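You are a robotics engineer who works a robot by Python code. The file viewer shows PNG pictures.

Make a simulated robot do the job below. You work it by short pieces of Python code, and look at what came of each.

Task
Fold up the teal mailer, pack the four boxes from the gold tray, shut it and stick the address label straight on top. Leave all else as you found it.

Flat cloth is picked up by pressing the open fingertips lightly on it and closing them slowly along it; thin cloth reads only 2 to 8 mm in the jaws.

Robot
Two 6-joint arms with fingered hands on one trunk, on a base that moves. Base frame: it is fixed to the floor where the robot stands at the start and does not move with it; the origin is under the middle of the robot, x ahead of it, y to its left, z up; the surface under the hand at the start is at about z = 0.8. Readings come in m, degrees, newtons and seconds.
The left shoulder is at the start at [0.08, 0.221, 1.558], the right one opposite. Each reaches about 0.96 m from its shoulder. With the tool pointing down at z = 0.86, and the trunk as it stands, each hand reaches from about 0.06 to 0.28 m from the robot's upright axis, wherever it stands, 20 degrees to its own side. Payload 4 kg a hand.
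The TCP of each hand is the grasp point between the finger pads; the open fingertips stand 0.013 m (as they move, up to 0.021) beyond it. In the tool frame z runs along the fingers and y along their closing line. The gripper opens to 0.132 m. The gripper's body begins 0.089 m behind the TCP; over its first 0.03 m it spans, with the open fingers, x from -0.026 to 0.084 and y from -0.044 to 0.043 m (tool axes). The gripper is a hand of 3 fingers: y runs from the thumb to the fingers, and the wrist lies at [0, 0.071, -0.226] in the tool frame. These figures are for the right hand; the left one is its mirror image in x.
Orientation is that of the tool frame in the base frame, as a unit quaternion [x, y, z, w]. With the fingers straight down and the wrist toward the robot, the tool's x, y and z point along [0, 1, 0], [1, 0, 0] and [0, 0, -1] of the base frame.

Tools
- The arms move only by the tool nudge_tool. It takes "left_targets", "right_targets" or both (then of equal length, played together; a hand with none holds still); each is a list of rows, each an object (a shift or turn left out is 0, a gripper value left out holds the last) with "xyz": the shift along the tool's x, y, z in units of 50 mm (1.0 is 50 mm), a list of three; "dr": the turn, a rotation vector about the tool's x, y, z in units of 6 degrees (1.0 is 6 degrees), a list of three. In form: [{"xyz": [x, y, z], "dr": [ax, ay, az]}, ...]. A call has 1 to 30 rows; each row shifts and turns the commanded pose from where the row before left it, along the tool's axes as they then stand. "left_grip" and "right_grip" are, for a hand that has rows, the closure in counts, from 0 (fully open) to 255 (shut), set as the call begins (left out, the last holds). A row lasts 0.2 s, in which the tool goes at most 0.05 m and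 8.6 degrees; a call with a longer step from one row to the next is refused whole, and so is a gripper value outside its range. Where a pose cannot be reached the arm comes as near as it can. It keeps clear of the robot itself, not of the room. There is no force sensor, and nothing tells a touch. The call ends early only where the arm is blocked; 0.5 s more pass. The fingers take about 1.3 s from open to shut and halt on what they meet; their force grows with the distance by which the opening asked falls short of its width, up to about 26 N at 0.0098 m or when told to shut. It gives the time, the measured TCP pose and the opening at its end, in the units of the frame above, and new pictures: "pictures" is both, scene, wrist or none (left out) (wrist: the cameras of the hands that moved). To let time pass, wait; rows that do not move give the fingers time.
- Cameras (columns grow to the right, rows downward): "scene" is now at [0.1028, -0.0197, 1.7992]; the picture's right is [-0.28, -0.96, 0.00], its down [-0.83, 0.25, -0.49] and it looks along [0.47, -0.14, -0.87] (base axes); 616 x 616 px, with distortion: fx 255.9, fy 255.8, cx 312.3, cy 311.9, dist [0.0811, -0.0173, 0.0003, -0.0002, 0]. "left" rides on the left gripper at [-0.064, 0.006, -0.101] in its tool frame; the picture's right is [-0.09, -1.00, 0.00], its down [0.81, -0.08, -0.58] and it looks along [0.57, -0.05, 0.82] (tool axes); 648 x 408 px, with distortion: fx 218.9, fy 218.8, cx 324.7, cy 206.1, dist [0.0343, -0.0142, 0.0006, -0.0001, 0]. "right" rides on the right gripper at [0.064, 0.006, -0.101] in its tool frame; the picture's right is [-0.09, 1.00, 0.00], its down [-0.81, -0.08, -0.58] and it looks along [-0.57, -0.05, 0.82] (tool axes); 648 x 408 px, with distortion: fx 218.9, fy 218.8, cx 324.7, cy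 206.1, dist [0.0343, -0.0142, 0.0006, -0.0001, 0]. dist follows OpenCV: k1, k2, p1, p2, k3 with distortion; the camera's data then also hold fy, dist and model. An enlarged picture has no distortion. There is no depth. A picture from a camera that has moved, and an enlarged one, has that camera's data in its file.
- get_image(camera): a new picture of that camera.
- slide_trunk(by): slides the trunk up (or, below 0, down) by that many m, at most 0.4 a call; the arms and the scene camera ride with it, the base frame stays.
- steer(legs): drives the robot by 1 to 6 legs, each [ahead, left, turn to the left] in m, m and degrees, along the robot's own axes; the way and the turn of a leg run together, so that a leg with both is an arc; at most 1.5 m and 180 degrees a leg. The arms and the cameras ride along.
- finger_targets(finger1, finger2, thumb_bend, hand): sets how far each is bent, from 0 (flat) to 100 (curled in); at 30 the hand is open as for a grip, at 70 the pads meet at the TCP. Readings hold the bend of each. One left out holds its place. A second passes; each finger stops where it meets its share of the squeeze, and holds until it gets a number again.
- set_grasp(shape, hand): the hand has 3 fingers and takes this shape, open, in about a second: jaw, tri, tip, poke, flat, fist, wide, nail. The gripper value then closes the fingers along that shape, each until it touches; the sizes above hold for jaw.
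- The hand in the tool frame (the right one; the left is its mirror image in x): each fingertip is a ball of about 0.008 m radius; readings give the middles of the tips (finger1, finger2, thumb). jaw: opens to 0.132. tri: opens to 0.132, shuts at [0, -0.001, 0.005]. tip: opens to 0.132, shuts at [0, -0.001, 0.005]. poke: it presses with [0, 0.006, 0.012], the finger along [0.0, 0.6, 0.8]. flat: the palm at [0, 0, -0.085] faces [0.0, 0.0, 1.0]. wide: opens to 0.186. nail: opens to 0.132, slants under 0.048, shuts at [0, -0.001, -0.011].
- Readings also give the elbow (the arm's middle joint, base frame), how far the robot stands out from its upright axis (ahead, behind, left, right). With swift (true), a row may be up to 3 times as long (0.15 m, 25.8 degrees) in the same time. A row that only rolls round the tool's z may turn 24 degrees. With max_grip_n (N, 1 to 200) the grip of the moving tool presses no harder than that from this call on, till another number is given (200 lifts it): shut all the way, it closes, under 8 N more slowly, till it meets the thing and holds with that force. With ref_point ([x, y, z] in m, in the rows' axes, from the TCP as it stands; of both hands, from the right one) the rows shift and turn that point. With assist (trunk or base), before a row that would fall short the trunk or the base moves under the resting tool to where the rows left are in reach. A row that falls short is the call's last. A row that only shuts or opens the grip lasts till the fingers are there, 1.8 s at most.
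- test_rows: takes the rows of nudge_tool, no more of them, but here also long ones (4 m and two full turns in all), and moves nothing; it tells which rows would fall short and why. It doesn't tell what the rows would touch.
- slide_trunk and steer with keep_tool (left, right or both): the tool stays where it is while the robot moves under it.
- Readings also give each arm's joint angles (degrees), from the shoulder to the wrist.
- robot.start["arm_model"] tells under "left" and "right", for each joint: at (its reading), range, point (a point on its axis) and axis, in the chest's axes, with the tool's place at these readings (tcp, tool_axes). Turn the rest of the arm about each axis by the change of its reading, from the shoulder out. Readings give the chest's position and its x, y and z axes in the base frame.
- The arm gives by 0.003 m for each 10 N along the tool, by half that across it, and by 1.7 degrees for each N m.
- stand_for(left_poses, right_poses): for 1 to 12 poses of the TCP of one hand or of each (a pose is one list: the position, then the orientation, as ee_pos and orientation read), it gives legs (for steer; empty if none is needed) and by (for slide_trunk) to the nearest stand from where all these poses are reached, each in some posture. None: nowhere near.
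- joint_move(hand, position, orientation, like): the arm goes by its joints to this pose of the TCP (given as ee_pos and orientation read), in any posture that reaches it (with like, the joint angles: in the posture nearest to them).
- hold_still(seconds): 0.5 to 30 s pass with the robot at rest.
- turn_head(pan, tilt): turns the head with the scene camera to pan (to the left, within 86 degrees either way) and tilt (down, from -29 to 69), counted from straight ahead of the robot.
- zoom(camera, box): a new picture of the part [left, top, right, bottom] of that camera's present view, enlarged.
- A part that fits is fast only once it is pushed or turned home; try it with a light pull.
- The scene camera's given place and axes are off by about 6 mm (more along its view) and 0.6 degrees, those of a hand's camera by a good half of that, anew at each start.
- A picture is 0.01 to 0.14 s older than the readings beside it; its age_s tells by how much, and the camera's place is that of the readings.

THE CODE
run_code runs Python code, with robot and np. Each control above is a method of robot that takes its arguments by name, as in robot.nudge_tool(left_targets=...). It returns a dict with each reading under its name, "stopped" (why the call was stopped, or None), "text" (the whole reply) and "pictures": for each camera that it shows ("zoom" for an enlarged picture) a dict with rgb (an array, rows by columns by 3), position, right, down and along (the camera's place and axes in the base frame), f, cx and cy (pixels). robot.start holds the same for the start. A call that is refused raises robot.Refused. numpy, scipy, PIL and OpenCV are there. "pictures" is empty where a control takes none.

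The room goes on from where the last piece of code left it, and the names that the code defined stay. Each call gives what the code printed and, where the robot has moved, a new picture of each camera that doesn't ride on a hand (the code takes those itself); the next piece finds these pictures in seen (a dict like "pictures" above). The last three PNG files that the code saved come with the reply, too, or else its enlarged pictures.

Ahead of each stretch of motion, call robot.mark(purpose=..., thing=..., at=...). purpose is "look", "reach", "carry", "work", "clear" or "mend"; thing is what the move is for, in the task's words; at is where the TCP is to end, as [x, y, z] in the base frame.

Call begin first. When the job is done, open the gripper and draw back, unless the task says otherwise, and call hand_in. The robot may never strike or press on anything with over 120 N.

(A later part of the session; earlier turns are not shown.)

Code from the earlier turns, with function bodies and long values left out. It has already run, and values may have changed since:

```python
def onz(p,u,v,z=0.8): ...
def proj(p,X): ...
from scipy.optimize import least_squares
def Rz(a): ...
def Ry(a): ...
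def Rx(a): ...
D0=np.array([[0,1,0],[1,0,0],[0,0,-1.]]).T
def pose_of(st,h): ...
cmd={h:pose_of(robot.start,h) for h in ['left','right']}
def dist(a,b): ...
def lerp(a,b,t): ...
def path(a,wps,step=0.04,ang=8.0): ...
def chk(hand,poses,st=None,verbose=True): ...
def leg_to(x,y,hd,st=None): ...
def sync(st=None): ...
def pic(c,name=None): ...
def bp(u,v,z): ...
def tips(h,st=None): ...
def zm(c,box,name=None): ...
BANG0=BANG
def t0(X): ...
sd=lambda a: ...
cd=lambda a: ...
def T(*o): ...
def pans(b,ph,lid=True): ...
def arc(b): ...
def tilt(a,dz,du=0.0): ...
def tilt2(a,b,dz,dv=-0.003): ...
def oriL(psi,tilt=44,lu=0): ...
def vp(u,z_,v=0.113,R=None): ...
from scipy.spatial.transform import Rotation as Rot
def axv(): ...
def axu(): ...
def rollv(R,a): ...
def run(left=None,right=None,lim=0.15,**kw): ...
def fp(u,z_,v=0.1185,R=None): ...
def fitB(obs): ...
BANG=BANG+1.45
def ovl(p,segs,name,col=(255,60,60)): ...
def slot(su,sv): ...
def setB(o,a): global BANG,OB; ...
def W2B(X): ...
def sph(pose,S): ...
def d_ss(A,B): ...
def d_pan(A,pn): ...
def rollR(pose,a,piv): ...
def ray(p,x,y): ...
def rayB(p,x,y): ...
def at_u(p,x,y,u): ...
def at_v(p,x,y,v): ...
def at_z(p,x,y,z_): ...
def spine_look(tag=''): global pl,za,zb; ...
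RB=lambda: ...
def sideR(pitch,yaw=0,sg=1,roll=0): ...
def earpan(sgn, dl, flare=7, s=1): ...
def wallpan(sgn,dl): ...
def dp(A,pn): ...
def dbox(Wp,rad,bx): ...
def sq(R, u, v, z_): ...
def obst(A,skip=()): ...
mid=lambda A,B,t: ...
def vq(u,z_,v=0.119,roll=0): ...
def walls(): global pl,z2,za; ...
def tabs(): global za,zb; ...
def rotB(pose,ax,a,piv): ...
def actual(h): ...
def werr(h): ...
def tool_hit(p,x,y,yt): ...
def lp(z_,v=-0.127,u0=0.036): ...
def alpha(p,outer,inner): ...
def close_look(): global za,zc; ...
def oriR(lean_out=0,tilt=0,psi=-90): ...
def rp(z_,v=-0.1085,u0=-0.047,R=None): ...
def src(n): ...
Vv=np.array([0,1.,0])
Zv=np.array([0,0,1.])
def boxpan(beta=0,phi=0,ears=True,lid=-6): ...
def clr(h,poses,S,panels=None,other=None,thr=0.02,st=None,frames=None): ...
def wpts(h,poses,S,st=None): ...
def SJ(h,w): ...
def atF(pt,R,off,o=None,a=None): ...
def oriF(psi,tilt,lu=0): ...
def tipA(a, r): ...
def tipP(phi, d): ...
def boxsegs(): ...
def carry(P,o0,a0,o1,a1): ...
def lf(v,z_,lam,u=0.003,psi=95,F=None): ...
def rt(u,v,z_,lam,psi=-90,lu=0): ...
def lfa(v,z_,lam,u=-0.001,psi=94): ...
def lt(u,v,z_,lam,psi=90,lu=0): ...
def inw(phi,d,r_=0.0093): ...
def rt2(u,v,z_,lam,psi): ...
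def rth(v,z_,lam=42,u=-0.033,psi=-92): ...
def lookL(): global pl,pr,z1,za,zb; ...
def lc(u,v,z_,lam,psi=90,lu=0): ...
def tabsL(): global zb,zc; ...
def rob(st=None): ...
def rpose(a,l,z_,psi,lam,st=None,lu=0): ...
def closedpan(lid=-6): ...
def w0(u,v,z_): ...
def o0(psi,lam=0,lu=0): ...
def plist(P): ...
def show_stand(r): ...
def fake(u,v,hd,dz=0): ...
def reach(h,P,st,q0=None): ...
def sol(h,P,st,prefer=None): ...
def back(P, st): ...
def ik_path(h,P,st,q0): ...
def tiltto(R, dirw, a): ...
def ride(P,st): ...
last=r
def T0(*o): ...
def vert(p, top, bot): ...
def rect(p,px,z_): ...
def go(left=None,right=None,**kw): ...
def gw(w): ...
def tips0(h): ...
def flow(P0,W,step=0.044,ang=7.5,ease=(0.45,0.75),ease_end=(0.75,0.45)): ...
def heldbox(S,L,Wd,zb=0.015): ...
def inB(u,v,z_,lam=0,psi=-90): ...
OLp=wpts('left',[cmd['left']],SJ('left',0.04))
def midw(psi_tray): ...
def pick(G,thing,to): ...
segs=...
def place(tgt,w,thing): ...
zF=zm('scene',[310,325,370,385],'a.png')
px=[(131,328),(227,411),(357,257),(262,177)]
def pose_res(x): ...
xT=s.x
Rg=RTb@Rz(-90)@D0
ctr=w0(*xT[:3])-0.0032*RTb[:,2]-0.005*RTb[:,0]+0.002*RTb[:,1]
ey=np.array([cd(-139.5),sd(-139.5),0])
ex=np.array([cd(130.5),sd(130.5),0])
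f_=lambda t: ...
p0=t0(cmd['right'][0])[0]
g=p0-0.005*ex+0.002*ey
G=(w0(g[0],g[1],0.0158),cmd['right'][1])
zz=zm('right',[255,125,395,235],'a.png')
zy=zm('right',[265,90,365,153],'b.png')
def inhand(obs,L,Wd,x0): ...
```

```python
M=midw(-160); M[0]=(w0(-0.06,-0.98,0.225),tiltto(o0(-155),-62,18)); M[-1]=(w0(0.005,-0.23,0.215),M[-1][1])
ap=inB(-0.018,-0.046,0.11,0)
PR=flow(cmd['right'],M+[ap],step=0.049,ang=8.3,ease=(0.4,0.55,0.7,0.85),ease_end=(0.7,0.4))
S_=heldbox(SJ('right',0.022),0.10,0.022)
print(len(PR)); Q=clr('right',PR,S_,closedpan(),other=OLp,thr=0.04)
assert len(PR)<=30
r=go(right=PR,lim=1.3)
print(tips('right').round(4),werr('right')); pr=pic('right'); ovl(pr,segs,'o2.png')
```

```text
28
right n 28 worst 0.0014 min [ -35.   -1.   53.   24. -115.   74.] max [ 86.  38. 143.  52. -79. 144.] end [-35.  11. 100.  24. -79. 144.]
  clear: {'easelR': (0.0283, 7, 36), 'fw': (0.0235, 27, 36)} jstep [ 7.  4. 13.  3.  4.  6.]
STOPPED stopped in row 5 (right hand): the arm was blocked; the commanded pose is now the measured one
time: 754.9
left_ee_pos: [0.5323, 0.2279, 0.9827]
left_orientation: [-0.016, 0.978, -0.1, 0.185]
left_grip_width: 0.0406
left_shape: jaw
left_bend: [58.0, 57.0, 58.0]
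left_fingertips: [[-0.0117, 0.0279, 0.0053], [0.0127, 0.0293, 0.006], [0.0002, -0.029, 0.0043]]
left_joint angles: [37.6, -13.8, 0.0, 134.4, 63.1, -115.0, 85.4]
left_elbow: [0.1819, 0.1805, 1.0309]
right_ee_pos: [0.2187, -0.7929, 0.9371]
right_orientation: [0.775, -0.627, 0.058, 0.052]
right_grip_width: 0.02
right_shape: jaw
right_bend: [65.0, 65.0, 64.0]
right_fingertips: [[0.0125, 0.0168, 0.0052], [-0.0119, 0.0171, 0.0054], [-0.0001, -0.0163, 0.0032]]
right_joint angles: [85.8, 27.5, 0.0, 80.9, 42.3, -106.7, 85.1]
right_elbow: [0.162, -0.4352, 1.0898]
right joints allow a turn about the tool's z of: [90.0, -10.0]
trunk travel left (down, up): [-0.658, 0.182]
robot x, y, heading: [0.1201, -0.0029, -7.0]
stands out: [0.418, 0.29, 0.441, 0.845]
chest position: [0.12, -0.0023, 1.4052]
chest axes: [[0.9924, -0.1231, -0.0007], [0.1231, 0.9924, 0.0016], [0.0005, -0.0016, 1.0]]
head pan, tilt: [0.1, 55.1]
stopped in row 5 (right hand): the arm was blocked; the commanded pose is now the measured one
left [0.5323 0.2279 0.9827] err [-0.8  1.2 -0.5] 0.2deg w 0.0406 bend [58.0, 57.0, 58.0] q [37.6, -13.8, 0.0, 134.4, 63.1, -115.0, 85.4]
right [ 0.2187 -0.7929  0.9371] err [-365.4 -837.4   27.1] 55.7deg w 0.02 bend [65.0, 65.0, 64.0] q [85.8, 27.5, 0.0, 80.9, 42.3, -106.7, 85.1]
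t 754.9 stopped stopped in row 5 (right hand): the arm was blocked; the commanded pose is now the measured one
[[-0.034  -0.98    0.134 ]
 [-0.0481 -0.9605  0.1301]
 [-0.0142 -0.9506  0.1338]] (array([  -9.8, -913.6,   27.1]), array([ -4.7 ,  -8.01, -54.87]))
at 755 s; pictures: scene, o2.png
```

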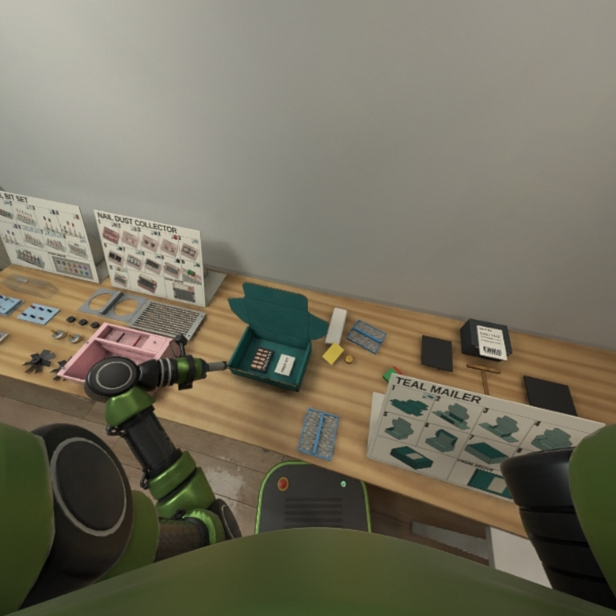

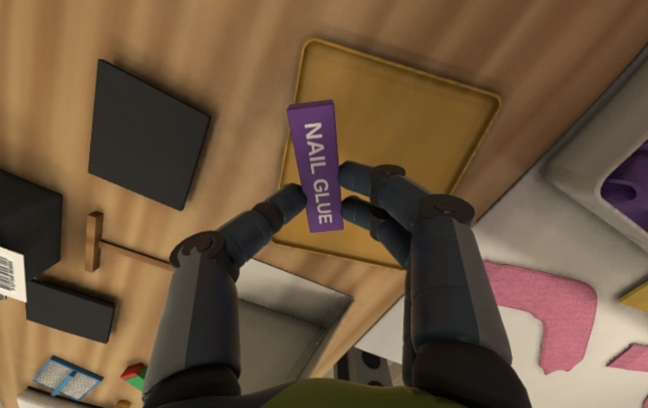

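```python
cmd['right']=pose_of(last,'right')
def go(left=None,right=None,q6=112,**kw):
    for h,P in (('left',left),('right',right)):
        if P:
            e,Q=chk(h,P,verbose=False); assert e<0.0005,(h,e)
            assert np.abs(Q[1:,4]).max(initial=0)<q6 and Q[:,2].max()<146.5,(h,Q[:,4].round(),Q[:,2].max())
    return run(left=left,right=right,**kw)
M=midw(-165); M[0]=(w0(-0.055,-0.975,0.225),tiltto(o0(-160),-62,24)); M[1]=(w0(0.035,-0.84,0.33),tiltto(o0(-155),-42,27)); M[-1]=(w0(0.005,-0.23,0.215),M[-1][1])
PR=flow(cmd['right'],M+[ap],step=0.046,ang=8.0,ease=(0.5,0.8),ease_end=(0.7,0.4))
print(len(PR)); Q=clr('right',PR,S_,closedpan(),other=OLp,thr=0.04); print(Q[:,4].round())
assert len(PR)<=30
r=go(right=PR,lim=1.3)
print(tips('right').round(4),werr('right')); pr=pic('right'); ovl(pr,segs,'o2.png')
```

```text
27
right n 27 worst 0.0000 min [ -35.   -1.   88.   24. -110.   88.] max [ 86.  25. 144.  49. -79. 144.] end [-35.  11. 100.  24. -79. 144.]
  clear: {'easelR': (0.0304, 5, 37), 'fw': (0.0235, 26, 36)} jstep [ 7.  5. 11.  2.  3.  6.]
[-106. -104. -101. -100. -101. -102. -104. -105. -107. -108. -109. -109. -110. -109. -108. -107. -105. -104. -101.  -98.  -94.  -91.  -88.  -86.
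  -83.  -81.  -79.]
left [0.5334 0.2297 0.9824] err [ 0.3  3.  -0.8] 0.3deg w 0.0406 bend [58.0, 57.0, 58.0] q [37.6, -13.9, 0.0, 134.5, 63.2, -115.0, 85.4]
right [0.5836 0.0453 0.9092] err [-0.5  0.8 -0.8] 0.3deg w 0.02 bend [65.0, 65.0, 64.0] q [-35.8, 10.3, 0.0, 101.6, 23.6, -79.4, 144.2]
t 761.8 stopped None
[[-0.0063 -0.0623  0.1041]
 [-0.0307 -0.0625  0.1038]
 [-0.0188 -0.0292  0.106 ]] (array([-0.8,  0.5, -0.8]), array([-0.07, -0.25, -0.22]))
at 762 s; pictures: scene, o2.png
```

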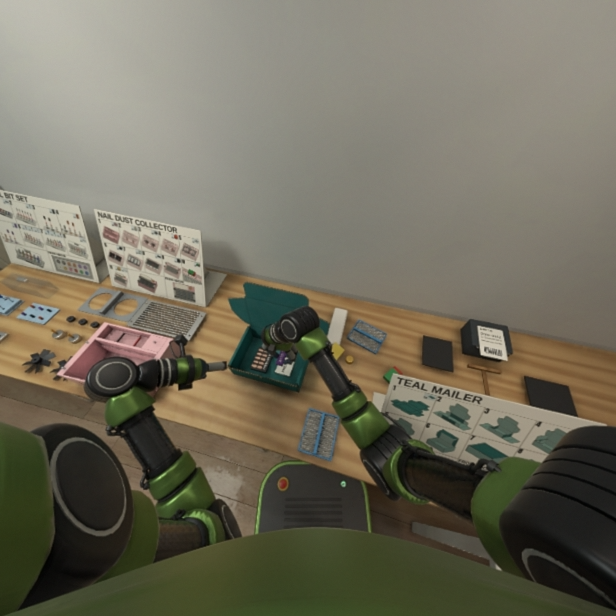

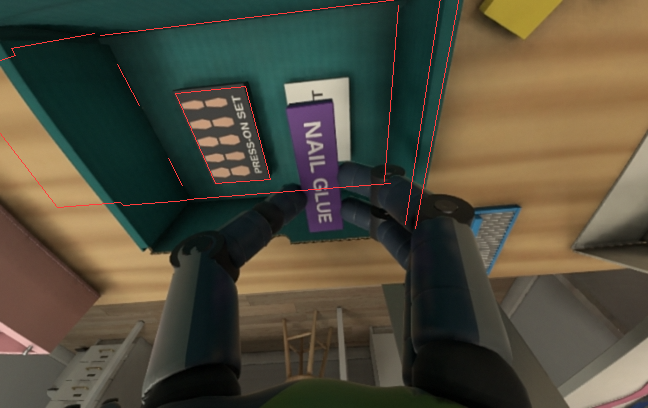

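```python
print([at_z(pr,x,y,0.0135).round(4) for x,y in ((284,83),(349,78))])
place(inB(-0.0165,-0.045,0.0268,0),0.034,'NAIL GLUE box')
pr=pic('right','r.png')
W=[inB(-0.018,-0.044,0.075,0),inB(-0.03,-0.07,0.135,2,-95),(w0(-0.015,-0.185,0.15),lerp(inB(0,0,0,0,-100),(ctr,Rg),0.6)[1])]
PR=flow(cmd['right'],W,step=0.04,ang=7,ease=(0.4,0.8))
Q=clr('right',PR,SJ('right',0.034),closedpan(),other=OLp,thr=0.05)
robot.mark(purpose='mend',thing='TABS box (slipped out onto the bench)',at=list(map(float,ctr)))
r=go(right=PR,lim=0.25); pr=pic('right','r2.png')
```

```text
[array([ 0.0323, -0.0204,  0.0135]), array([ 0.031 , -0.0726,  0.0135])]
[[-0.0052 -0.0606  0.0213]
 [-0.0296 -0.0608  0.021 ]
 [-0.0177 -0.0274  0.0232]] (array([-1.2,  1.3, -0.4]), array([-0.07, -0.25, -0.22]))
0.0347
right n 8 worst 0.0000 min [-36.  -4.  91.   7. -81. 139.] max [-35.  10. 123.  26. -69. 159.] end [-36.  -4. 123.   7. -75. 159.]
  clear: {'bench': (0.0274, 0, 9), 'fw': (0.0411, 0, 9), 'lid': (0.0263, 0, 33), 'rwo': (0.0125, 0, 14), 'rwi': (0.0065, 0, 14), 'floor': (0.0249, 0, 9)} jstep [1. 4. 7. 6. 4. 4.]
left [0.5334 0.2293 0.9824] err [ 0.3  2.6 -0.8] 0.3deg w 0.0406 bend [58.0, 57.0, 58.0] q [37.6, -13.8, 0.0, 134.4, 63.1, -114.9, 85.4]
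right [ 0.5442 -0.0265  0.9509] err [-1.6  0.8  0.9] 0.3deg w 0.0336 bend [59.0, 60.0, 60.0] q [-36.6, -3.8, 0.0, 123.8, 6.1, -74.9, 159.1]
t 767.4 stopped None
at 767 s; pictures: scene, r.png, r2.png
```

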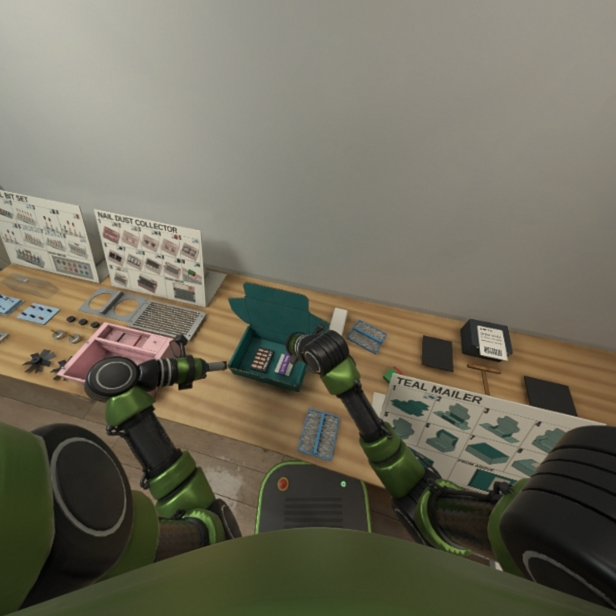

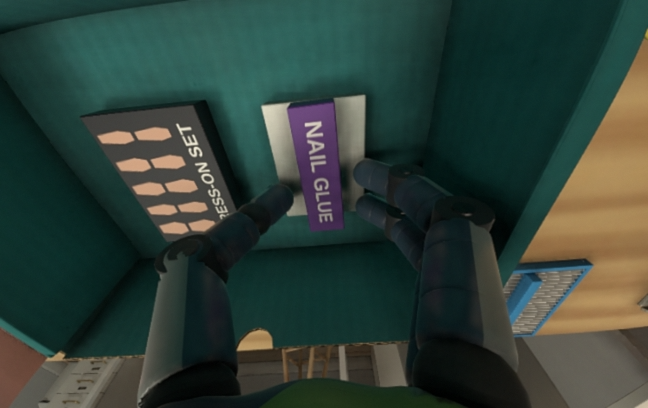

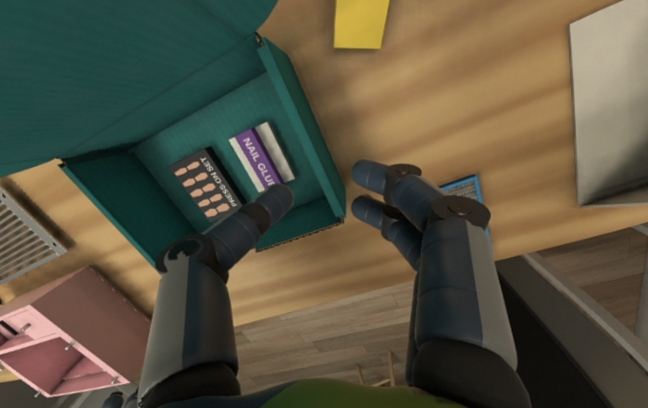

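```python
HU,HZ=0.0828,0.0732
def lidax(th): 
    M=Rz(BANG); return M@np.array([-cd(th),0,sd(th)]),M@np.array([-sd(th),0,-cd(th)]),M@Vv
def LP(th,a,n,v):
    e,nn,V_=lidax(th); return bp(HU,0,HZ)+a*e+n*nn+v*V_
def frm(y,z):
    z=z/np.linalg.norm(z); y=y-(y@z)*z; y/=np.linalg.norm(y); return np.c_[np.cross(y,z),y,z]
TPP=np.array([0,0,0.004])
def flap_pose(s,th,be,a=0.108,b=0.042,ga=50,sx=0,se=0,back=0,dy=0):
    e,n,V_=lidax(th); P=LP(th,a,b*sd(be),s*(0.107+b*cd(be)))
    bh=be+se; f=s*V_*cd(bh)+n*sd(bh); m=s*V_*sd(bh)-n*cd(bh)
    z=-(f*cd(ga)+e*sd(ga)); R=frm(m,z)@Rx(sx)
    return (P-R@(TPP+np.array([0,-dy,back])),R)
for stv,dz in (((-0.495,-0.05,-2),0),((-0.495,-0.05,-2),0.10)):
    st=fake(*stv,dz); print('stand',stv,dz)
    for ga in (30,50):
        for se,sx in ((0,0),(30,0),(45,0),(0,25),(0,40),(20,20)):
            P=flap_pose(-1,101,0,ga=ga,se=se,sx=sx)
            e,n,V_=lidax(101)
            print('  ga',ga,'se',se,'sx',sx,'z(u,v,z)',(Rz(-BANG)@P[1][:,2]).round(2),'y',(Rz(-BANG)@P[1][:,1]).round(2),sol('right',P,st)[:1])
    for th in (101,70,38): print('  end',th,sol('right',flap_pose(-1,th,92),st)[:1],sol('left',flap_pose(1,th,92),st)[:1])
    print('  tabs',sol('right',G0:=(ctr-Rg@np.array([0,0,0.005]),Rg),st)[:1])
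```

```text
stand (-0.495, -0.05, -2) 0
  ga 30 se 0 sx 0 z(u,v,z) [-0.1   0.87 -0.49] y [ 0.98  0.   -0.19] []
  ga 30 se 30 sx 0 z(u,v,z) [ 0.33  0.75 -0.57] y [ 0.85 -0.5  -0.17] []
  ga 30 se 45 sx 0 z(u,v,z) [ 0.51  0.61 -0.61] y [ 0.69 -0.71 -0.13] [[13, 17, 88, 72, -111, 40]]
  ga 30 se 0 sx 25 z(u,v,z) [-0.5   0.78 -0.36] y [ 0.85  0.37 -0.38] []
  ga 30 se 0 sx 40 z(u,v,z) [-0.7   0.66 -0.25] y [ 0.69  0.56 -0.46] []
  ga 30 se 20 sx 20 z(u,v,z) [-0.13  0.88 -0.45] y [ 0.93 -0.04 -0.36] []
  ga 50 se 0 sx 0 z(u,v,z) [-0.15  0.64 -0.75] y [ 0.98  0.   -0.19] []
  ga 50 se 30 sx 0 z(u,v,z) [ 0.17  0.56 -0.81] y [ 0.85 -0.5  -0.17] []
  ga 50 se 45 sx 0 z(u,v,z) [ 0.3   0.45 -0.84] y [ 0.69 -0.71 -0.13] []
  ga 50 se 0 sx 25 z(u,v,z) [-0.55  0.58 -0.6 ] y [ 0.83  0.27 -0.49] []
  ga 50 se 0 sx 40 z(u,v,z) [-0.74  0.49 -0.45] y [ 0.66  0.41 -0.63] []
  ga 50 se 20 sx 20 z(u,v,z) [-0.25  0.68 -0.68] y [ 0.89 -0.11 -0.44] []
  end 101 [[-8, 6, 116, 34, -88, 99]] [[-6, 6, 117, 35, -89, 98]]
  end 70 [[-13, -21, 123, 40, -44, 68]] [[-10, -21, 123, 43, -46, 65]]
  end 38 [[-18, -25, 95, -44, 30, 131]] [[-14, -26, 95, -50, 33, 136]]
  tabs [[5, 5, 89, 43, -67, 98]]
stand (-0.495, -0.05, -2) 0.1
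  ga 30 se 0 sx 0 z(u,v,z) [-0.1   0.87 -0.49] y [ 0.98  0.   -0.19] []
  ga 30 se 30 sx 0 z(u,v,z) [ 0.33  0.75 -0.57] y [ 0.85 -0.5  -0.17] []
  ga 30 se 45 sx 0 z(u,v,z) [ 0.51  0.61 -0.61] y [ 0.69 -0.71 -0.13] [[13, 16, 72, 66, -105, 24]]
  ga 30 se 0 sx 25 z(u,v,z) [-0.5   0.78 -0.36] y [ 0.85  0.37 -0.38] []
  ga 30 se 0 sx 40 z(u,v,z) [-0.7   0.66 -0.25] y [ 0.69  0.56 -0.46] []
  ga 30 se 20 sx 20 z(u,v,z) [-0.13  0.88 -0.45] y [ 0.93 -0.04 -0.36] []
  ga 50 se 0 sx 0 z(u,v,z) [-0.15  0.64 -0.75] y [ 0.98  0.   -0.19] []
  ga 50 se 30 sx 0 z(u,v,z) [ 0.17  0.56 -0.81] y [ 0.85 -0.5  -0.17] []
  ga 50 se 45 sx 0 z(u,v,z) [ 0.3   0.45 -0.84] y [ 0.69 -0.71 -0.13] [[8, 23, 72, 55, -112, 41]]
  ga 50 se 0 sx 25 z(u,v,z) [-0.55  0.58 -0.6 ] y [ 0.83  0.27 -0.49] []
  ga 50 se 0 sx 40 z(u,v,z) [-0.74  0.49 -0.45] y [ 0.66  0.41 -0.63] []
  ga 50 se 20 sx 20 z(u,v,z) [-0.25  0.68 -0.68] y [ 0.89 -0.11 -0.44] []
  end 101 [[-8, 1, 104, 36, -74, 89]] [[-6, 1, 105, 37, -75, 88]]
  end 70 [[-13, -20, 105, 56, -33, 48]] [[-10, -20, 106, 58, -36, 45]]
  end 38 [[-18, -16, 69, -31, 44, 114]] [[-14, -16, 69, -35, 46, 117]]
  tabs [[5, 8, 69, 51, -55, 83]]
at 767 s; pictures: none, as the robot has not moved
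```

```python
p1=w0(-0.505,-0.235,0); l1=leg_to(p1[0],p1[1],BANG0+8)
p2=w0(-0.501,-0.05,0); l2=leg_to(p2[0],p2[1],BANG0-2,st={'robot x, y, heading':[p1[0],p1[1],BANG0+8]})
print(l1,l2)
for s_ in ((-0.505,-0.235,8),(-0.501,-0.05,-2)): print(sol('right',cmd['right'],fake(*s_))[:1])
keepR=cmd['right']
r=robot.steer(legs=[l1,l2],keep_tool='right'); last=r; sync(); print(r['stopped'],r['robot x, y, heading'],t0(rob()[0]),r['chest position'],t0(cmd['right'][0]),t0(cmd['left'][0]),r['time'])
zB=zm('scene',[250,260,410,420]); ovl(zB,segs,'o1.png'); pr=pic('right','r.png')
```

```text
[-0.06711869667934138, 0.09422704270821922, -5.984959747666405] [0.013694044445650975, 0.1847715501260219, -10.0]
[[-22, 2, 117, 20, -78, 142]]
[[-5, 0, 120, 36, -90, 121]]
None [0.1386, 0.2784, -22.7] [[-0.5047 -0.0454 -0.8   ]] [0.1417, 0.2769, 1.4063] [[-0.0154 -0.1836  0.1491]] [[-0.1122  0.22    0.1815]] 774.1
at 774 s; pictures: scene, o1.png, r.png
```

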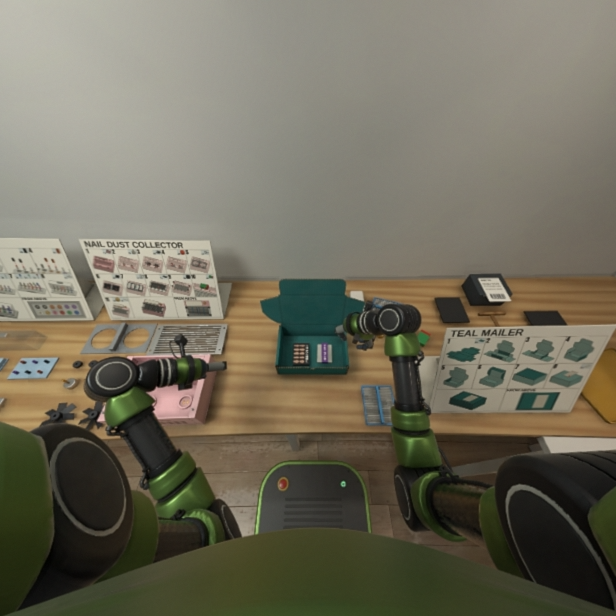

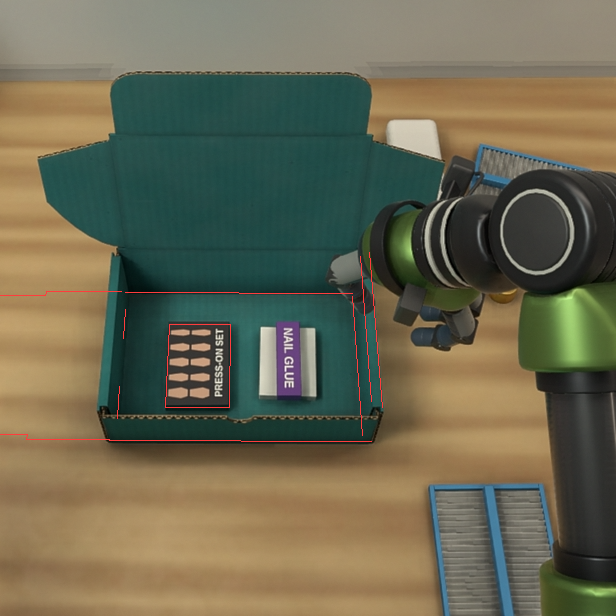

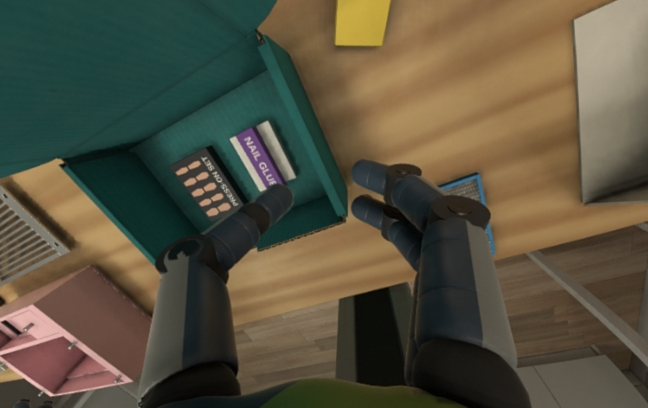

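```python
Rg2=Rg@Ry(-4) if (Rg@Ry(-4))[:,2]@Zv>Rg[:,2]@Zv else Rg@Ry(4)
G=(ctr-Rg2@np.array([0,0,0.005]),Rg2); PG=(G[0]-0.042*Rg2[:,2]-0.012*Rg2[:,0]+0.003*Rg2[:,1],Rg2)
W=[(w0(0.025,-0.245,0.11),lerp(cmd['right'],G,0.7)[1]),PG]
PR=flow(cmd['right'],W,step=0.035,ang=7)
print(len(PR)); Q=clr('right',PR,SJ('right',0.055),closedpan(),thr=0.03)
clr('right',path(PG,[G],step=0.012),SJ('right',0.055),closedpan(),thr=0.03,st=ik_path('right',None,last,Q[-1]));
```

```text
6
right n 6 worst 0.0000 min [ -2.  -2. 100.  37. -89. 100.] max [  5.   0. 119.  41. -68. 118.] end [  4.   0. 100.  41. -68. 100.]
  clear: {'bw': (0.0281, 5, 21), 'flapR': (0.0157, 5, 22), 'rwo': (0.0195, 5, 21), 'rwi': (0.0252, 5, 21)} jstep [3. 1. 6. 1. 6. 5.]
right n 4 worst 0.0000 min [  4.   1.  90.  41. -66.  95.] max [  4.   4.  97.  43. -63.  99.] end [  4.   4.  90.  43. -63.  95.]
  clear: {'white': (0.0149, 3, 18), 'knob': (0.0013, 3, 1), 'bench': (-0.0012, 3, 9), 'bw': (0.0143, 2, 22), 'lid': (0.022, 2, 22), 'flapR': (0.0085, 3, 25), 'rwo': (0.0116, 2, 22), 'rwi': (0.0189, 2, 22)} jstep [0. 1. 3. 1. 1. 1.]
at 774 s; pictures: none, as the robot has not moved
```

```python
r=go(right=PR,right_grip=gw(0.056),max_grip_n=200)
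print(tips0('right')); prT=pic('right','r.png')
q=np.ravel(proj(prT,w0(*xT[:3]))); zT=zm('right',[q[0]-125,q[1]-85,q[0]+125,q[1]+75],'a.png')
```

```text
left [0.6003 0.3841 0.9824] err [ 0.2 -1.5  0.9] 0.3deg w 0.0406 bend [58.0, 57.0, 58.0] q [37.6, -13.9, 0.0, 134.5, 63.2, -115.0, 85.4]
right [ 0.5903 -0.1162  0.8557] err [-1.3  0.5  0.2] 0.4deg w 0.0553 bend [53.0, 53.0, 53.0] q [4.2, -0.6, 0.0, 101.3, 40.9, -68.0, 100.6]
t 775.9 stopped None
[[ 0.0547 -0.289   0.0487]
 [ 0.0347 -0.2778  0.042 ]
 [ 0.0758 -0.2185  0.0572]]
at 776 s; pictures: scene, r.png, a.png
```

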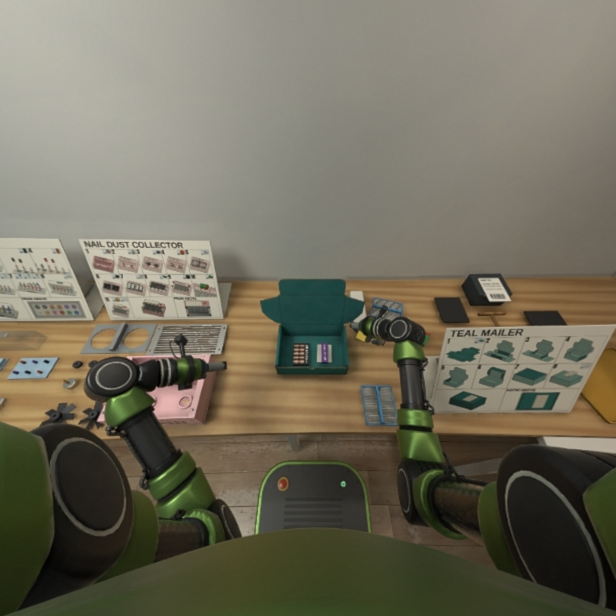

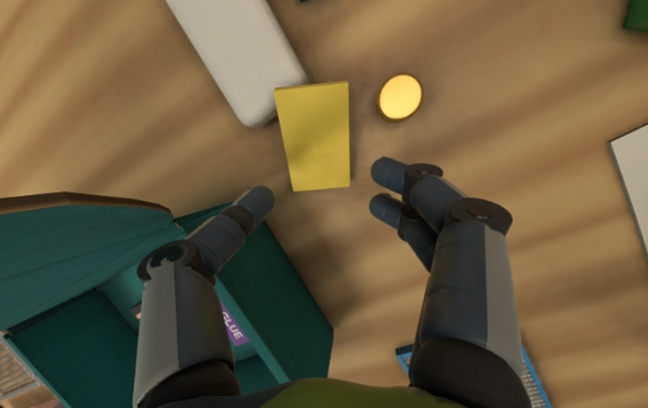

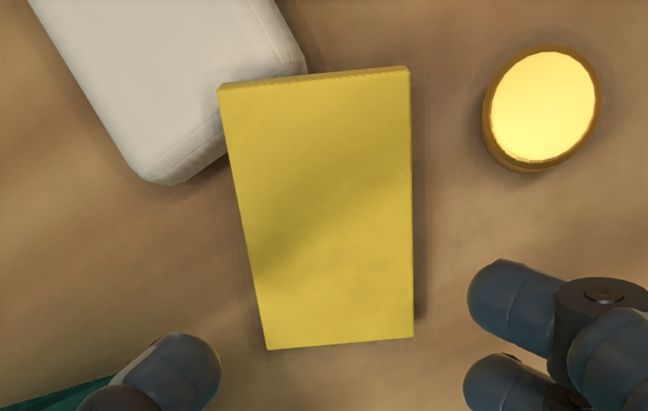

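```python
px2=[(267,350),(414,337),(410,71),(217,91)]
loc=np.array([[-0.0349,0.0217,0],[-0.0349,-0.0217,0],[0.0349,-0.0217,0],[0.0349,0.0217,0]])
def pose_res(x):
    R_=Rz(BANG0)@Rot.from_euler('ZYX',x[3:6],degrees=True).as_matrix(); Xw=w0(*x[:3])+loc@R_.T
    r_=list((proj(zT,Xw)-np.array(px2)).ravel()/1.5)+list((proj(zF,Xw+np.r_[x[6:8],0])-np.array(px)).ravel()/3)
    low=(Xw-0.008*R_[:,2])[:,2].min()-0.8; return r_+[low/0.001]+list(x[6:8]/0.004)
s=least_squares(pose_res,list(xT)+[0,0],x_scale=[.01,.01,.01,5,5,5,.01,.01]); print(s.x.round(4),np.round(s.fun,1))
xT=s.x[:6]; RTb=Rz(BANG0)@Rot.from_euler('ZYX',xT[3:],degrees=True).as_matrix()
print(t0(w0(*xT[:3])+loc@RTb.T).round(4)); print('knob',t0(onz(zT,541,105,0.815)).round(4),np.linalg.norm(onz(zT,484,110,0.812)-onz(zT,600,100,0.812))/2)
Rg=RTb@Rz(-90)@D0
ctr=w0(*xT[:3])-0.004*RTb[:,2]-0.002*RTb[:,0]+0.002*RTb[:,1]
G=(ctr-Rg@np.array([0,0,0.005]),Rg)
tp=np.array([[0.012,0.036,0.005],[-0.012,0.036,0.005],[0,-0.036,0.004]]); print(t0(G[0]+tp@Rg.T).round(4)); print(dist(G,cmd['right']))
clr('right',path(cmd['right'],[G],step=0.012),SJ('right',0.055),closedpan(),thr=0.02);
```

```text
[  0.0865  -0.2605   0.0245 -30.7706 -20.7845  12.1629   0.0012  -0.0001] [ 0.8  0.2 -0.6 -0.4 -0.2  0.4  0.  -0.3 -0.1  0.  -0.2  0.5  0.3  0.2 -0.1 -0.7  0.6  0.3 -0. ]
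[[ 0.068  -0.2247  0.0164]
 [ 0.049  -0.2629  0.0079]
 [ 0.1051 -0.2962  0.0326]
 [ 0.124  -0.2581  0.0412]]
knob [[ 0.0847 -0.3201  0.015 ]] 0.013916423094561394
[[ 0.0814 -0.2951  0.0177]
 [ 0.0621 -0.2836  0.0092]
 [ 0.1027 -0.2262  0.0286]]
(np.float64(0.040141228336703146), np.float64(3.387350524970747))
right n 4 worst 0.0000 min [  4.   1.  91.  42. -66.  92.] max [  6.   3.  98.  46. -62.  98.] end [  6.   3.  91.  46. -62.  92.]
  clear: {'white': (0.0163, 3, 18), 'knob': (0.0021, 3, 1), 'bench': (0.0013, 3, 9), 'bw': (0.018, 3, 22), 'flapR': (0.0079, 1, 22), 'rwo': (0.0149, 2, 22)} jstep [0. 1. 2. 2. 2. 2.]
at 776 s; pictures: none, as the robot has not moved
```

```python
Gc=(G[0]+np.array([0.001,-0.0005,0.0]),G[1])
mid=(Gc[0]-0.022*Rg[:,2]-0.003*Rg[:,0],Rg)
PR=[lerp(cmd['right'],mid,0.55),mid,lerp(mid,Gc,0.55),lerp(mid,Gc,0.85),Gc]
go(right=PR,show=False); print(tips0('right'),last['right_grip_width'])
go(right=[Gc],right_grip=255,max_grip_n=10,show=False); print(tips0('right'),last['right_grip_width'],last['right_fingertips'])
PR=[(Gc[0]-d*Rg[:,2]-e_*Rg[:,0],Rg) for d,e_ in ((0.008,0),(0.02,0.005),(0.04,0.014))]
go(right=PR,show=False); print(last['right_grip_width'])
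pr=pic('right','r.png'); zz=zm('right',[245,115,395,250],'a.png')
```

```text
[[ 0.0824 -0.2948  0.0169]
 [ 0.0627 -0.2835  0.0095]
 [ 0.103  -0.2246  0.0282]] 0.0553
[[ 0.0852 -0.2879  0.019 ]
 [ 0.066  -0.2785  0.0096]
 [ 0.0988 -0.2342  0.0277]] 0.0407 [[0.0117, 0.0276, 0.0047], [-0.0115, 0.0295, 0.0056], [0.0002, -0.0272, 0.0023]]
0.0406
at 780 s; pictures: scene, r.png, a.png
```

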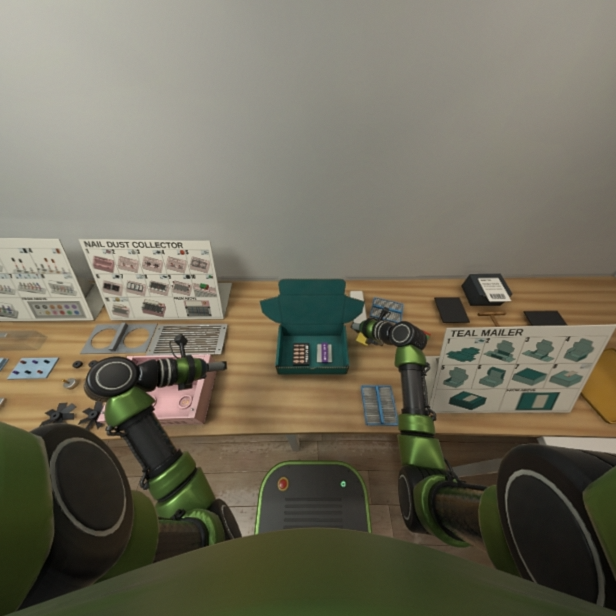

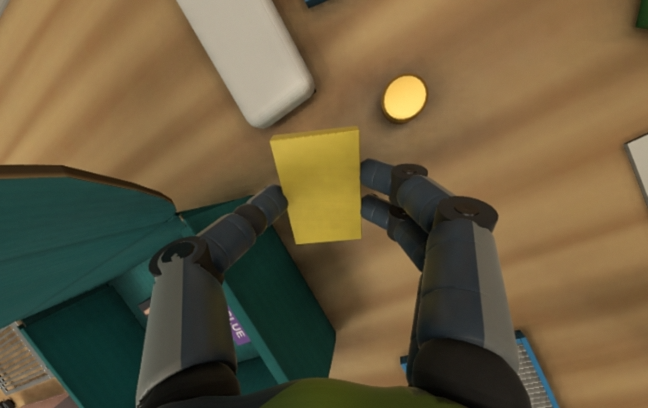

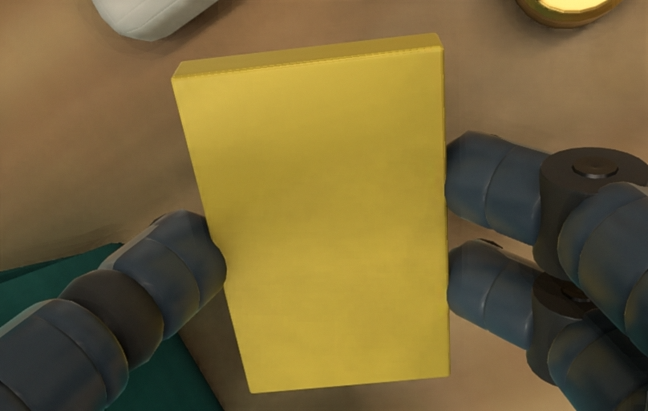

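```python
xh,res=inhand([(zz,(171,79),(1,-1,0)),(zz,(443,45),(1,1,0)),(zz,(449,376),(-1,1,0)),(zz,(250,393),(-1,-1,0)),(zz,(181,62),(1,-1,1)),(zz,(437,33),(1,1,1))],0.0698,0.0434,[0.002,0,0.002,0,0,0,0.008]); print(xh,res)
ap=inB(-0.016,0.030,0.108,0)
W=[(w0(0.01,-0.245,0.118),lerp(cmd['right'],ap,0.35)[1]),(bp(-0.018,-0.085,0.128),lerp(cmd['right'],ap,0.8)[1]),ap]
PR=flow(cmd['right'],W,step=0.042,ang=7)
S_=heldbox(SJ('right',0.043),0.075,0.043,zb=0.011)
print(len(PR)); Q=clr('right',PR,S_,closedpan(),other=wpts('left',[cmd['left']],SJ('left',0.04)),thr=0.04)
```

```text
[ 0.001   0.002   0.0001  0.8621 -0.7758 -0.9905  0.0083] [ 0.  -0.5  0.1  0.5  0.2 -0.1  0.1  0.1 -0.2  0.  -0.3 -0.1 -0.3]
10
right n 10 worst 0.0000 min [-23.  -2.  96.  36. -97.  98.] max [  7.  14. 113.  44. -70. 121.] end [-23.  14.  96.  36. -91. 121.]
  clear: {'fw': (0.0344, 9, 37), 'lid': (0.0382, 9, 33), 'flapR': (0.0278, 0, 20), 'rwo': (0.0318, 0, 20), 'rwi': (0.0354, 4, 36)} jstep [ 6.  2.  5.  1. 10.  4.]
at 780 s; pictures: none, as the robot has not moved
```

```python
tgt=inB(-0.011,0.0345,0.030,0)
PR=flow(cmd['right'],W[:2]+[inB(-0.015,0.018,0.112,0),inB(-0.012,0.0335,0.07,0),tgt],step=0.042,ang=7,ease_end=(0.7,0.45,0.25,0.1))
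Q=clr('right',PR,S_,closedpan(),thr=0.03)
robot.mark(purpose='carry',thing='TABS box',at=list(map(float,tgt[0])))
go(right=PR,show=False,lim=0.35); print(tips('right').round(4),werr('right'),last['right_grip_width'])
robot.mark(purpose='clear',thing='TABS box',at=list(map(float,tgt[0]+0.1*Zv)))
go(right=[tgt],right_grip=gw(0.056),show=False); print(last['right_grip_width'])
pr=pic('right','r.png'); pl=pic('left','l.png'); zB=zm('scene',[250,260,380,390],'z1.png')
```

```text
right n 13 worst 0.0000 min [-24.  -2.  84.  36. -97.  98.] max [  7.  14. 113.  44. -70. 120.] end [-24.  13.  84.  37. -81. 113.]
  clear: {'bench': (0.017, 12, 0), 'fw': (0.0245, 12, 37), 'lid': (0.0185, 12, 33), 'flapR': (0.0283, 0, 20), 'floor': (0.0145, 12, 0), 'outer+1': (0.0147, 12, 22), 'inner+1': (0.0067, 12, 22)} jstep [ 6.  3.  6.  1. 10.  4.]
[[ 0.0013  0.0076  0.025 ]
 [-0.022   0.0075  0.0246]
 [-0.0103  0.0624  0.0276]] (array([ 0.5,  0.7, -0.2]), array([ 0.25, -0.07,  0.12])) 0.0406
0.0551
at 784 s; pictures: scene, r.png, l.png, z1.png
```

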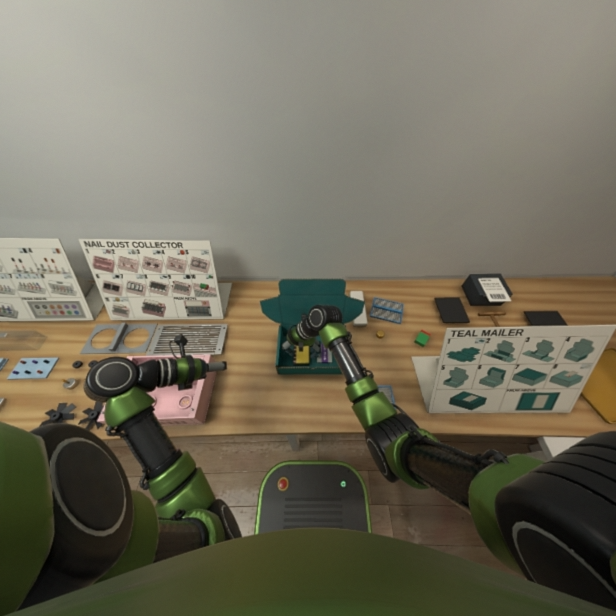

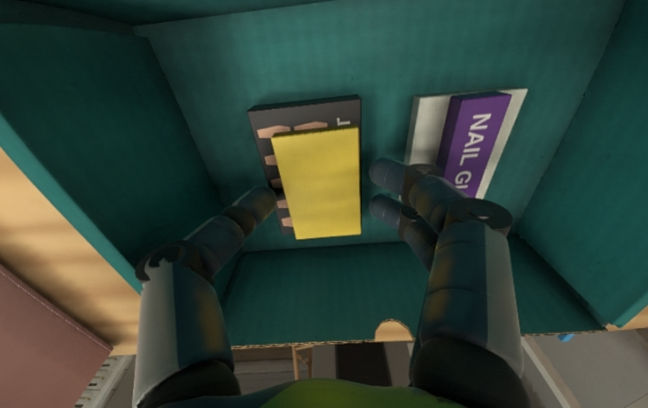

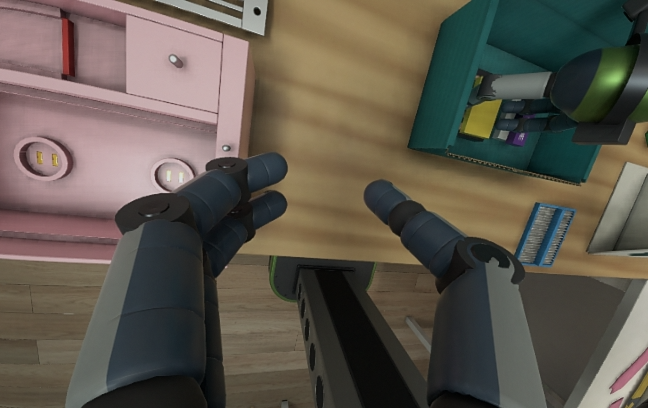

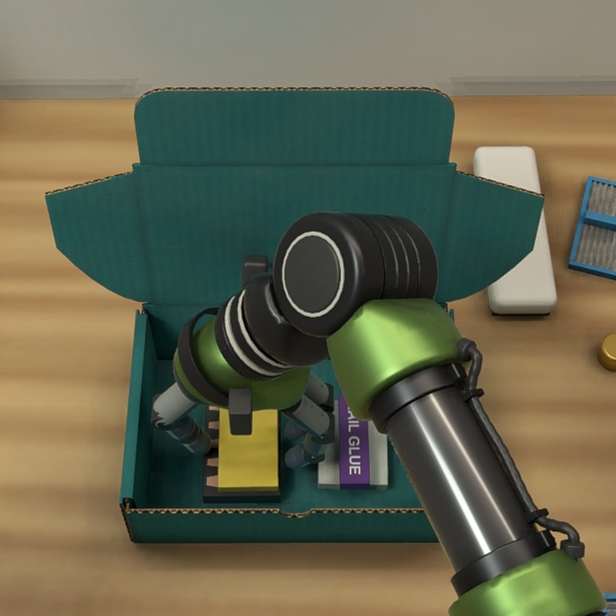

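```python
from scipy.optimize import brentq
def on_lid(p,x,y,th):
    e,n,V_=lidax(th); o=np.array(p['position']); d=ray(p,x,y); H_=bp(HU,0,HZ)+0.00125*n; t=((H_-o)@n)/(d@n); X=o+d*t-H_
    return np.round([X@e,X@V_],4)
for th in (95,98,101,104,107):
    print(th,'lid corners',on_lid(zB,133,164,th),on_lid(zB,457,163,th),'tuck',on_lid(zB,295,90,th),'hinge',on_lid(zB,148,304,th))
th=101
print('left flap',[on_lid(zB,x,y,th).tolist() for x,y in ((133,172),(46,194),(55,247),(75,270),(105,290),(140,301))])
print('right flap',[on_lid(zB,x,y,th).tolist() for x,y in ((457,171),(544,196),(533,247),(505,277),(470,296))])
print('front wall top',at_z(zB,128,511,0.0735).round(4),at_z(zB,420,511,0.0735).round(4),'bottom',at_z(zB,134,542,0).round(4), 'ridge L',at_z(zB,121,499,0.0765).round(4),at_z(zB,137,311,0.0765).round(4))
print('hinge',T((zB,148,304),(pr,0,0)) if False else '')
```

```text
95 lid corners [0.1541 0.1072] [ 0.1557 -0.1071] tuck [ 0.2206 -0.0001] hinge [0.001  0.1115]
98 lid corners [0.1463 0.1087] [ 0.1478 -0.1085] tuck [ 0.2106 -0.    ] hinge [0.0009 0.1116]
101 lid corners [0.1395 0.1101] [ 0.141  -0.1098] tuck [ 0.202 -0.   ] hinge [0.0008 0.1116]
104 lid corners [0.1337 0.1113] [ 0.1352 -0.111 ] tuck [0.1946 0.    ] hinge [0.0007 0.1116]
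107 lid corners [0.1287 0.1125] [ 0.1301 -0.1121] tuck [0.1882 0.0001] hinge [0.0006 0.1116]
left flap [[0.1324, 0.1107], [0.1121, 0.1731], [0.0608, 0.1739], [0.0372, 0.1624], [0.016, 0.1425], [0.0041, 0.1173]]
right flap [[0.1339, -0.1105], [0.1112, -0.173], [0.0619, -0.172], [0.0309, -0.1555], [0.0104, -0.1316]]
front wall top [-0.0843  0.1132  0.0735] [-0.0837 -0.0856  0.0735] bottom [-0.0777  0.1177  0.    ] ridge L [-0.0769  0.1183  0.0765] [0.074  0.1191 0.0765]
hinge
at 784 s; pictures: none, as the robot has not moved
```

```python
TH0=96.5
FLAP=np.array([(0.004,0),(0.004,0.009),(0.017,0.035),(0.039,0.054),(0.064,0.0645),(0.119,0.064),(0.141,0.003),(0.141,0)])
def dpoly(P2,h,poly):
    A_=poly; B_=np.roll(poly,-1,0); d=B_-A_
    t=np.clip(((P2[:,None]-A_)*d).sum(2)/(d*d).sum(1),0,1); dd=np.linalg.norm(P2[:,None]-(A_+t[...,None]*d),axis=2).min(1)
    cr=d[:,0]*(P2[:,None,1]-A_[:,1])-d[:,1]*(P2[:,None,0]-A_[:,0]); inside=(cr<=0).all(1)|(cr>=0).all(1)
    return np.hypot(np.where(inside,0,dd),h)-0.00125
RECT=lambda a0,a1,w:np.array([(a0,-w),(a1,-w),(a1,w),(a0,w)])
def lidD(X,th,be,f):
    e,n,V_=lidax(th); Y=X[:,:3]-bp(HU,0,HZ); a,nn,v=Y@e,Y@n,Y@V_; r=X[:,3]; D={}
    D['lid']=dpoly(np.c_[a,v],nn,RECT(0,0.150,0.107))-r
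    D['tuck']=dpoly(np.c_[(a-0.150)*cd(f)+nn*sd(f),v],-(a-0.150)*sd(f)+nn*cd(f),RECT(0,0.0655,0.102))-r
    for s,k in ((1,'flL'),(-1,'flR')):
        q=s*v-0.107; D[k]=dpoly(np.c_[a,q*cd(be)+nn*sd(be)],q*sd(be)-nn*cd(be),FLAP)-r
    return D
def dense(S,n=4):
    out=[]
    for i0,i1 in ((0,9),(9,18),(18,28)):
        for i in range(i0,i1-1):
            for t_ in np.linspace(0,1,n,endpoint=False): out.append(S[i]*(1-t_)+S[i+1]*t_)
        out.append(S[i1-1])
    k=8*n+1; return np.r_[np.array(out),S[28:]],slice(0,2*k),slice(2*k,2*k+9*n+1)
def wp(P,S): return np.c_[S[:,:3]@P[1].T+P[0],S[:,3]]
WA=0.066; SA,iF,iT=dense(SJ('right',WA)); FT=np.array([0,SJ('right',WA)[0,1],0.005]); print(FT)
def poseA(a,n,ph,v=-0.03,th=TH0):
    e,nn,V_=lidax(th); R=frm(e*cd(ph)+nn*sd(ph),e*sd(ph)-nn*cd(ph)); return (LP(th,a,n,v)-R@FT,R)
def solveA(f,d,ph=None,x0=(0.017,-25)):
    def g(x):
        a=0.150+d*cd(f)+x[0]*sd(f); n=d*sd(f)-x[0]*cd(f); P=poseA(a,n,x[1] if ph is None else ph); D=lidD(wp(P,SA),TH0,0,f)
        return [D['tuck'][iF].min()*1e3,D['lid'][iT].min()*1e3 if ph is None else x[1]-ph],P,a,n
    s=least_squares(lambda x:g(x)[0],x0,x_scale=[0.005,5]); r_,P,a,n=g(s.x); return P,s.x,a,n,r_
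PA=[]; x0=(0.025,-28)
for f,d,ph in ((0,0.05,None),(8,0.05,None),(17,0.05,None),(27,0.05,None),(38,0.049,None),(49,0.048,None),(60,0.047,None),(71,0.047,17),(82,0.047,17),(92,0.047,17),(100,0.047,17)):
    P,x0,a,n,r_=solveA(f,d,ph,x0); PA.append(P); D=lidD(wp(P,SA),TH0,0,f)
    print(f,np.round(x0,4),'tip a,n',round(a,4),round(n,4),np.round(r_,2),'thumb',round(D['lid'][iT].min(),4),round(D['tuck'][iT].min(),4),'body',round(D['tuck'][-8:].min(),3),sol('right',P,last)[:1])
```

```text
[0.     0.0412 0.005 ]
0 [  0.031  -28.7388] tip a,n 0.2 -0.031 [-0.  0.] thumb 0.0 0.0156 body 0.059 [[-26, 17, 108, -7, -112, 23]]
8 [  0.0295 -22.024 ] tip a,n 0.2036 -0.0222 [ 0. -0.] thumb -0.0 0.0161 body 0.06 [[-27, 13, 111, -10, -105, 23]]
17 [  0.0279 -14.6737] tip a,n 0.206 -0.0121 [ 0. -0.] thumb -0.0 0.0171 body 0.061 [[-29, 8, 113, -14, -96, 25]]
27 [ 0.026  -6.5288] tip a,n 0.2063 -0.0004 [-0. -0.] thumb -0.0 0.0188 body 0.063 [[-31, 4, 114, -18, -85, 27]]
38 [0.0244 1.274 ] tip a,n 0.2037 0.0109 [ 0. -0.] thumb -0.0 0.0219 body 0.063 [[-33, -1, 113, -23, -74, 31]]
49 [0.0228 8.4346] tip a,n 0.1987 0.0213 [-0.  0.] thumb 0.0 0.0258 body 0.064 [[-34, -4, 111, -29, -64, 37]]
60 [ 0.0206 14.8191] tip a,n 0.1914 0.0304 [-0. -0.] thumb -0.0 0.0311 body 0.065 [[-35, -6, 108, -37, -55, 43]]
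71 [ 0.0155 17.    ] tip a,n 0.18 0.0394 [0. 0.] thumb 0.0059 0.0428 body 0.069 [[-36, -7, 106, -41, -52, 48]]
82 [ 0.0106 17.    ] tip a,n 0.167 0.0451 [-0.  0.] thumb 0.0116 0.0558 body 0.071 [[-37, -8, 105, -42, -51, 50]]
92 [ 0.0093 17.    ] tip a,n 0.1576 0.0473 [0. 0.] thumb 0.0139 0.0621 body 0.072 [[-37, -8, 103, -44, -50, 52]]
100 [ 0.0093 17.    ] tip a,n 0.1509 0.0479 [0. 0.] thumb 0.0144 0.0643 body 0.072 [[-37, -9, 103, -44, -49, 53]]
at 784 s; pictures: none, as the robot has not moved
```

```python
st8=dict(last); st8['chest position']=list(np.array(last['chest position'])+np.array([0,0,0.08]))
WB=0.045; SB={h:dense(SJ(h,WB))[0] for h in ('left','right')}; FB_=np.array([0,SJ('right',WB)[0,1],0.005])
def poseB(s,be,pf,pm,se,ga,a=0.090,th=TH0,off=None):
    e,n,V_=lidax(th); f=s*V_*cd(be)+n*sd(be); m=s*V_*sd(be)-n*cd(be); P=LP(th,a,0,s*0.107)+pf*f+pm*m
    bh=be+se; fh=s*V_*cd(bh)+n*sd(bh); mh=s*V_*sd(bh)-n*cd(bh); R=frm(mh,-(fh*cd(ga)+e*sd(ga)))
    return (P-R@(FB_ if off is None else off),R)
def solveB(be,pf,ga,x0):
    def g(x):
        P=poseB(-1,be,pf,x[0],x[1],ga); D=lidD(wp(P,SB['right']),TH0,be,50)
        return [D['flR'][iF].min()*1e3,min(D['flR'][iT].min(),D['lid'][iT].min())*1e3],P,D
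    s=least_squares(lambda x:g(x)[0],x0,x_scale=[0.005,5]); return s.x,g(s.x)
for ga in (35,45):
  x0=(0.025,55)
  for be in (0,15,30,45):
    x0,(r_,P,D)=solveB(be,0.05,ga,x0); X=wp(P,SB['right'])
    print(ga,be,x0.round(4),np.round(r_,2),'thumb v,a',np.round([(X[iT][0,:3]-bp(HU,0,HZ))@k for k in lidax(TH0)],3),'tuck',D['tuck'].min().round(3),sol('right',P,last)[:1],sol('right',P,st8)[:1])
    if be==0: clr('right',[P],SB['right'],st=ik_path('right',None,st8,sol('right',P,st8)[0]),thr=0.08) if sol('right',P,st8) else None
```

```text
35 0 [ 0.0208 61.3151] [ 0. -0.] thumb v,a [ 0.09   0.009 -0.102] tuck 0.045 [[8, 8, 100, 62, -94, 49]] [[8, 7, 88, 62, -88, 38]]
right n 1 worst 0.0000 min [  8.   7.  88.  62. -88.  38.] max [  8.   7.  88.  62. -88.  38.] end [  8.   7.  88.  62. -88.  38.]
  clear: {'easelR': (0.0361, 0, 107)} jstep 
35 15 [ 0.0204 60.216 ] [ 0. -0.] thumb v,a [ 0.09   0.009 -0.1  ] tuck 0.033 [[3, 2, 108, 54, -81, 60]] [[3, 0, 96, 57, -73, 49]]
35 30 [ 0.0199 58.7449] [-0.  0.] thumb v,a [ 0.09   0.009 -0.098] tuck 0.023 [[-4, -3, 114, 42, -68, 73]] [[-4, -4, 102, 47, -58, 63]]
35 45 [ 0.0191 56.7157] [-0. -0.] thumb v,a [ 0.09   0.009 -0.095] tuck 0.014 [[-12, -5, 116, 24, -58, 92]] [[-12, -6, 104, 29, -45, 84]]
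45 0 [ 0.0208 61.2568] [ 0. -0.] thumb v,a [ 0.09   0.009 -0.102] tuck 0.034 [[6, 12, 99, 58, -100, 59]] [[6, 11, 88, 56, -93, 48]]
right n 1 worst 0.0000 min [  6.  11.  88.  56. -93.  48.] max [  6.  11.  88.  56. -93.  48.] end [  6.  11.  88.  56. -93.  48.]
  clear: {'easelR': (0.0702, 0, 107)} jstep 
45 15 [ 0.0204 60.1648] [ 0. -0.] thumb v,a [ 0.09   0.009 -0.1  ] tuck 0.025 [[2, 7, 107, 50, -89, 70]] [[2, 5, 96, 51, -81, 60]]
45 30 [ 0.0199 58.7011] [-0.  0.] thumb v,a [ 0.09   0.009 -0.098] tuck 0.019 [[-3, 3, 112, 40, -78, 83]] [[-3, 0, 101, 42, -68, 74]]
45 45 [ 0.0192 56.6579] [-0.  0.] thumb v,a [ 0.09   0.009 -0.095] tuck 0.016 [[-10, 1, 115, 26, -70, 98]] [[-10, -2, 104, 29, -58, 91]]
at 784 s; pictures: none, as the robot has not moved
```

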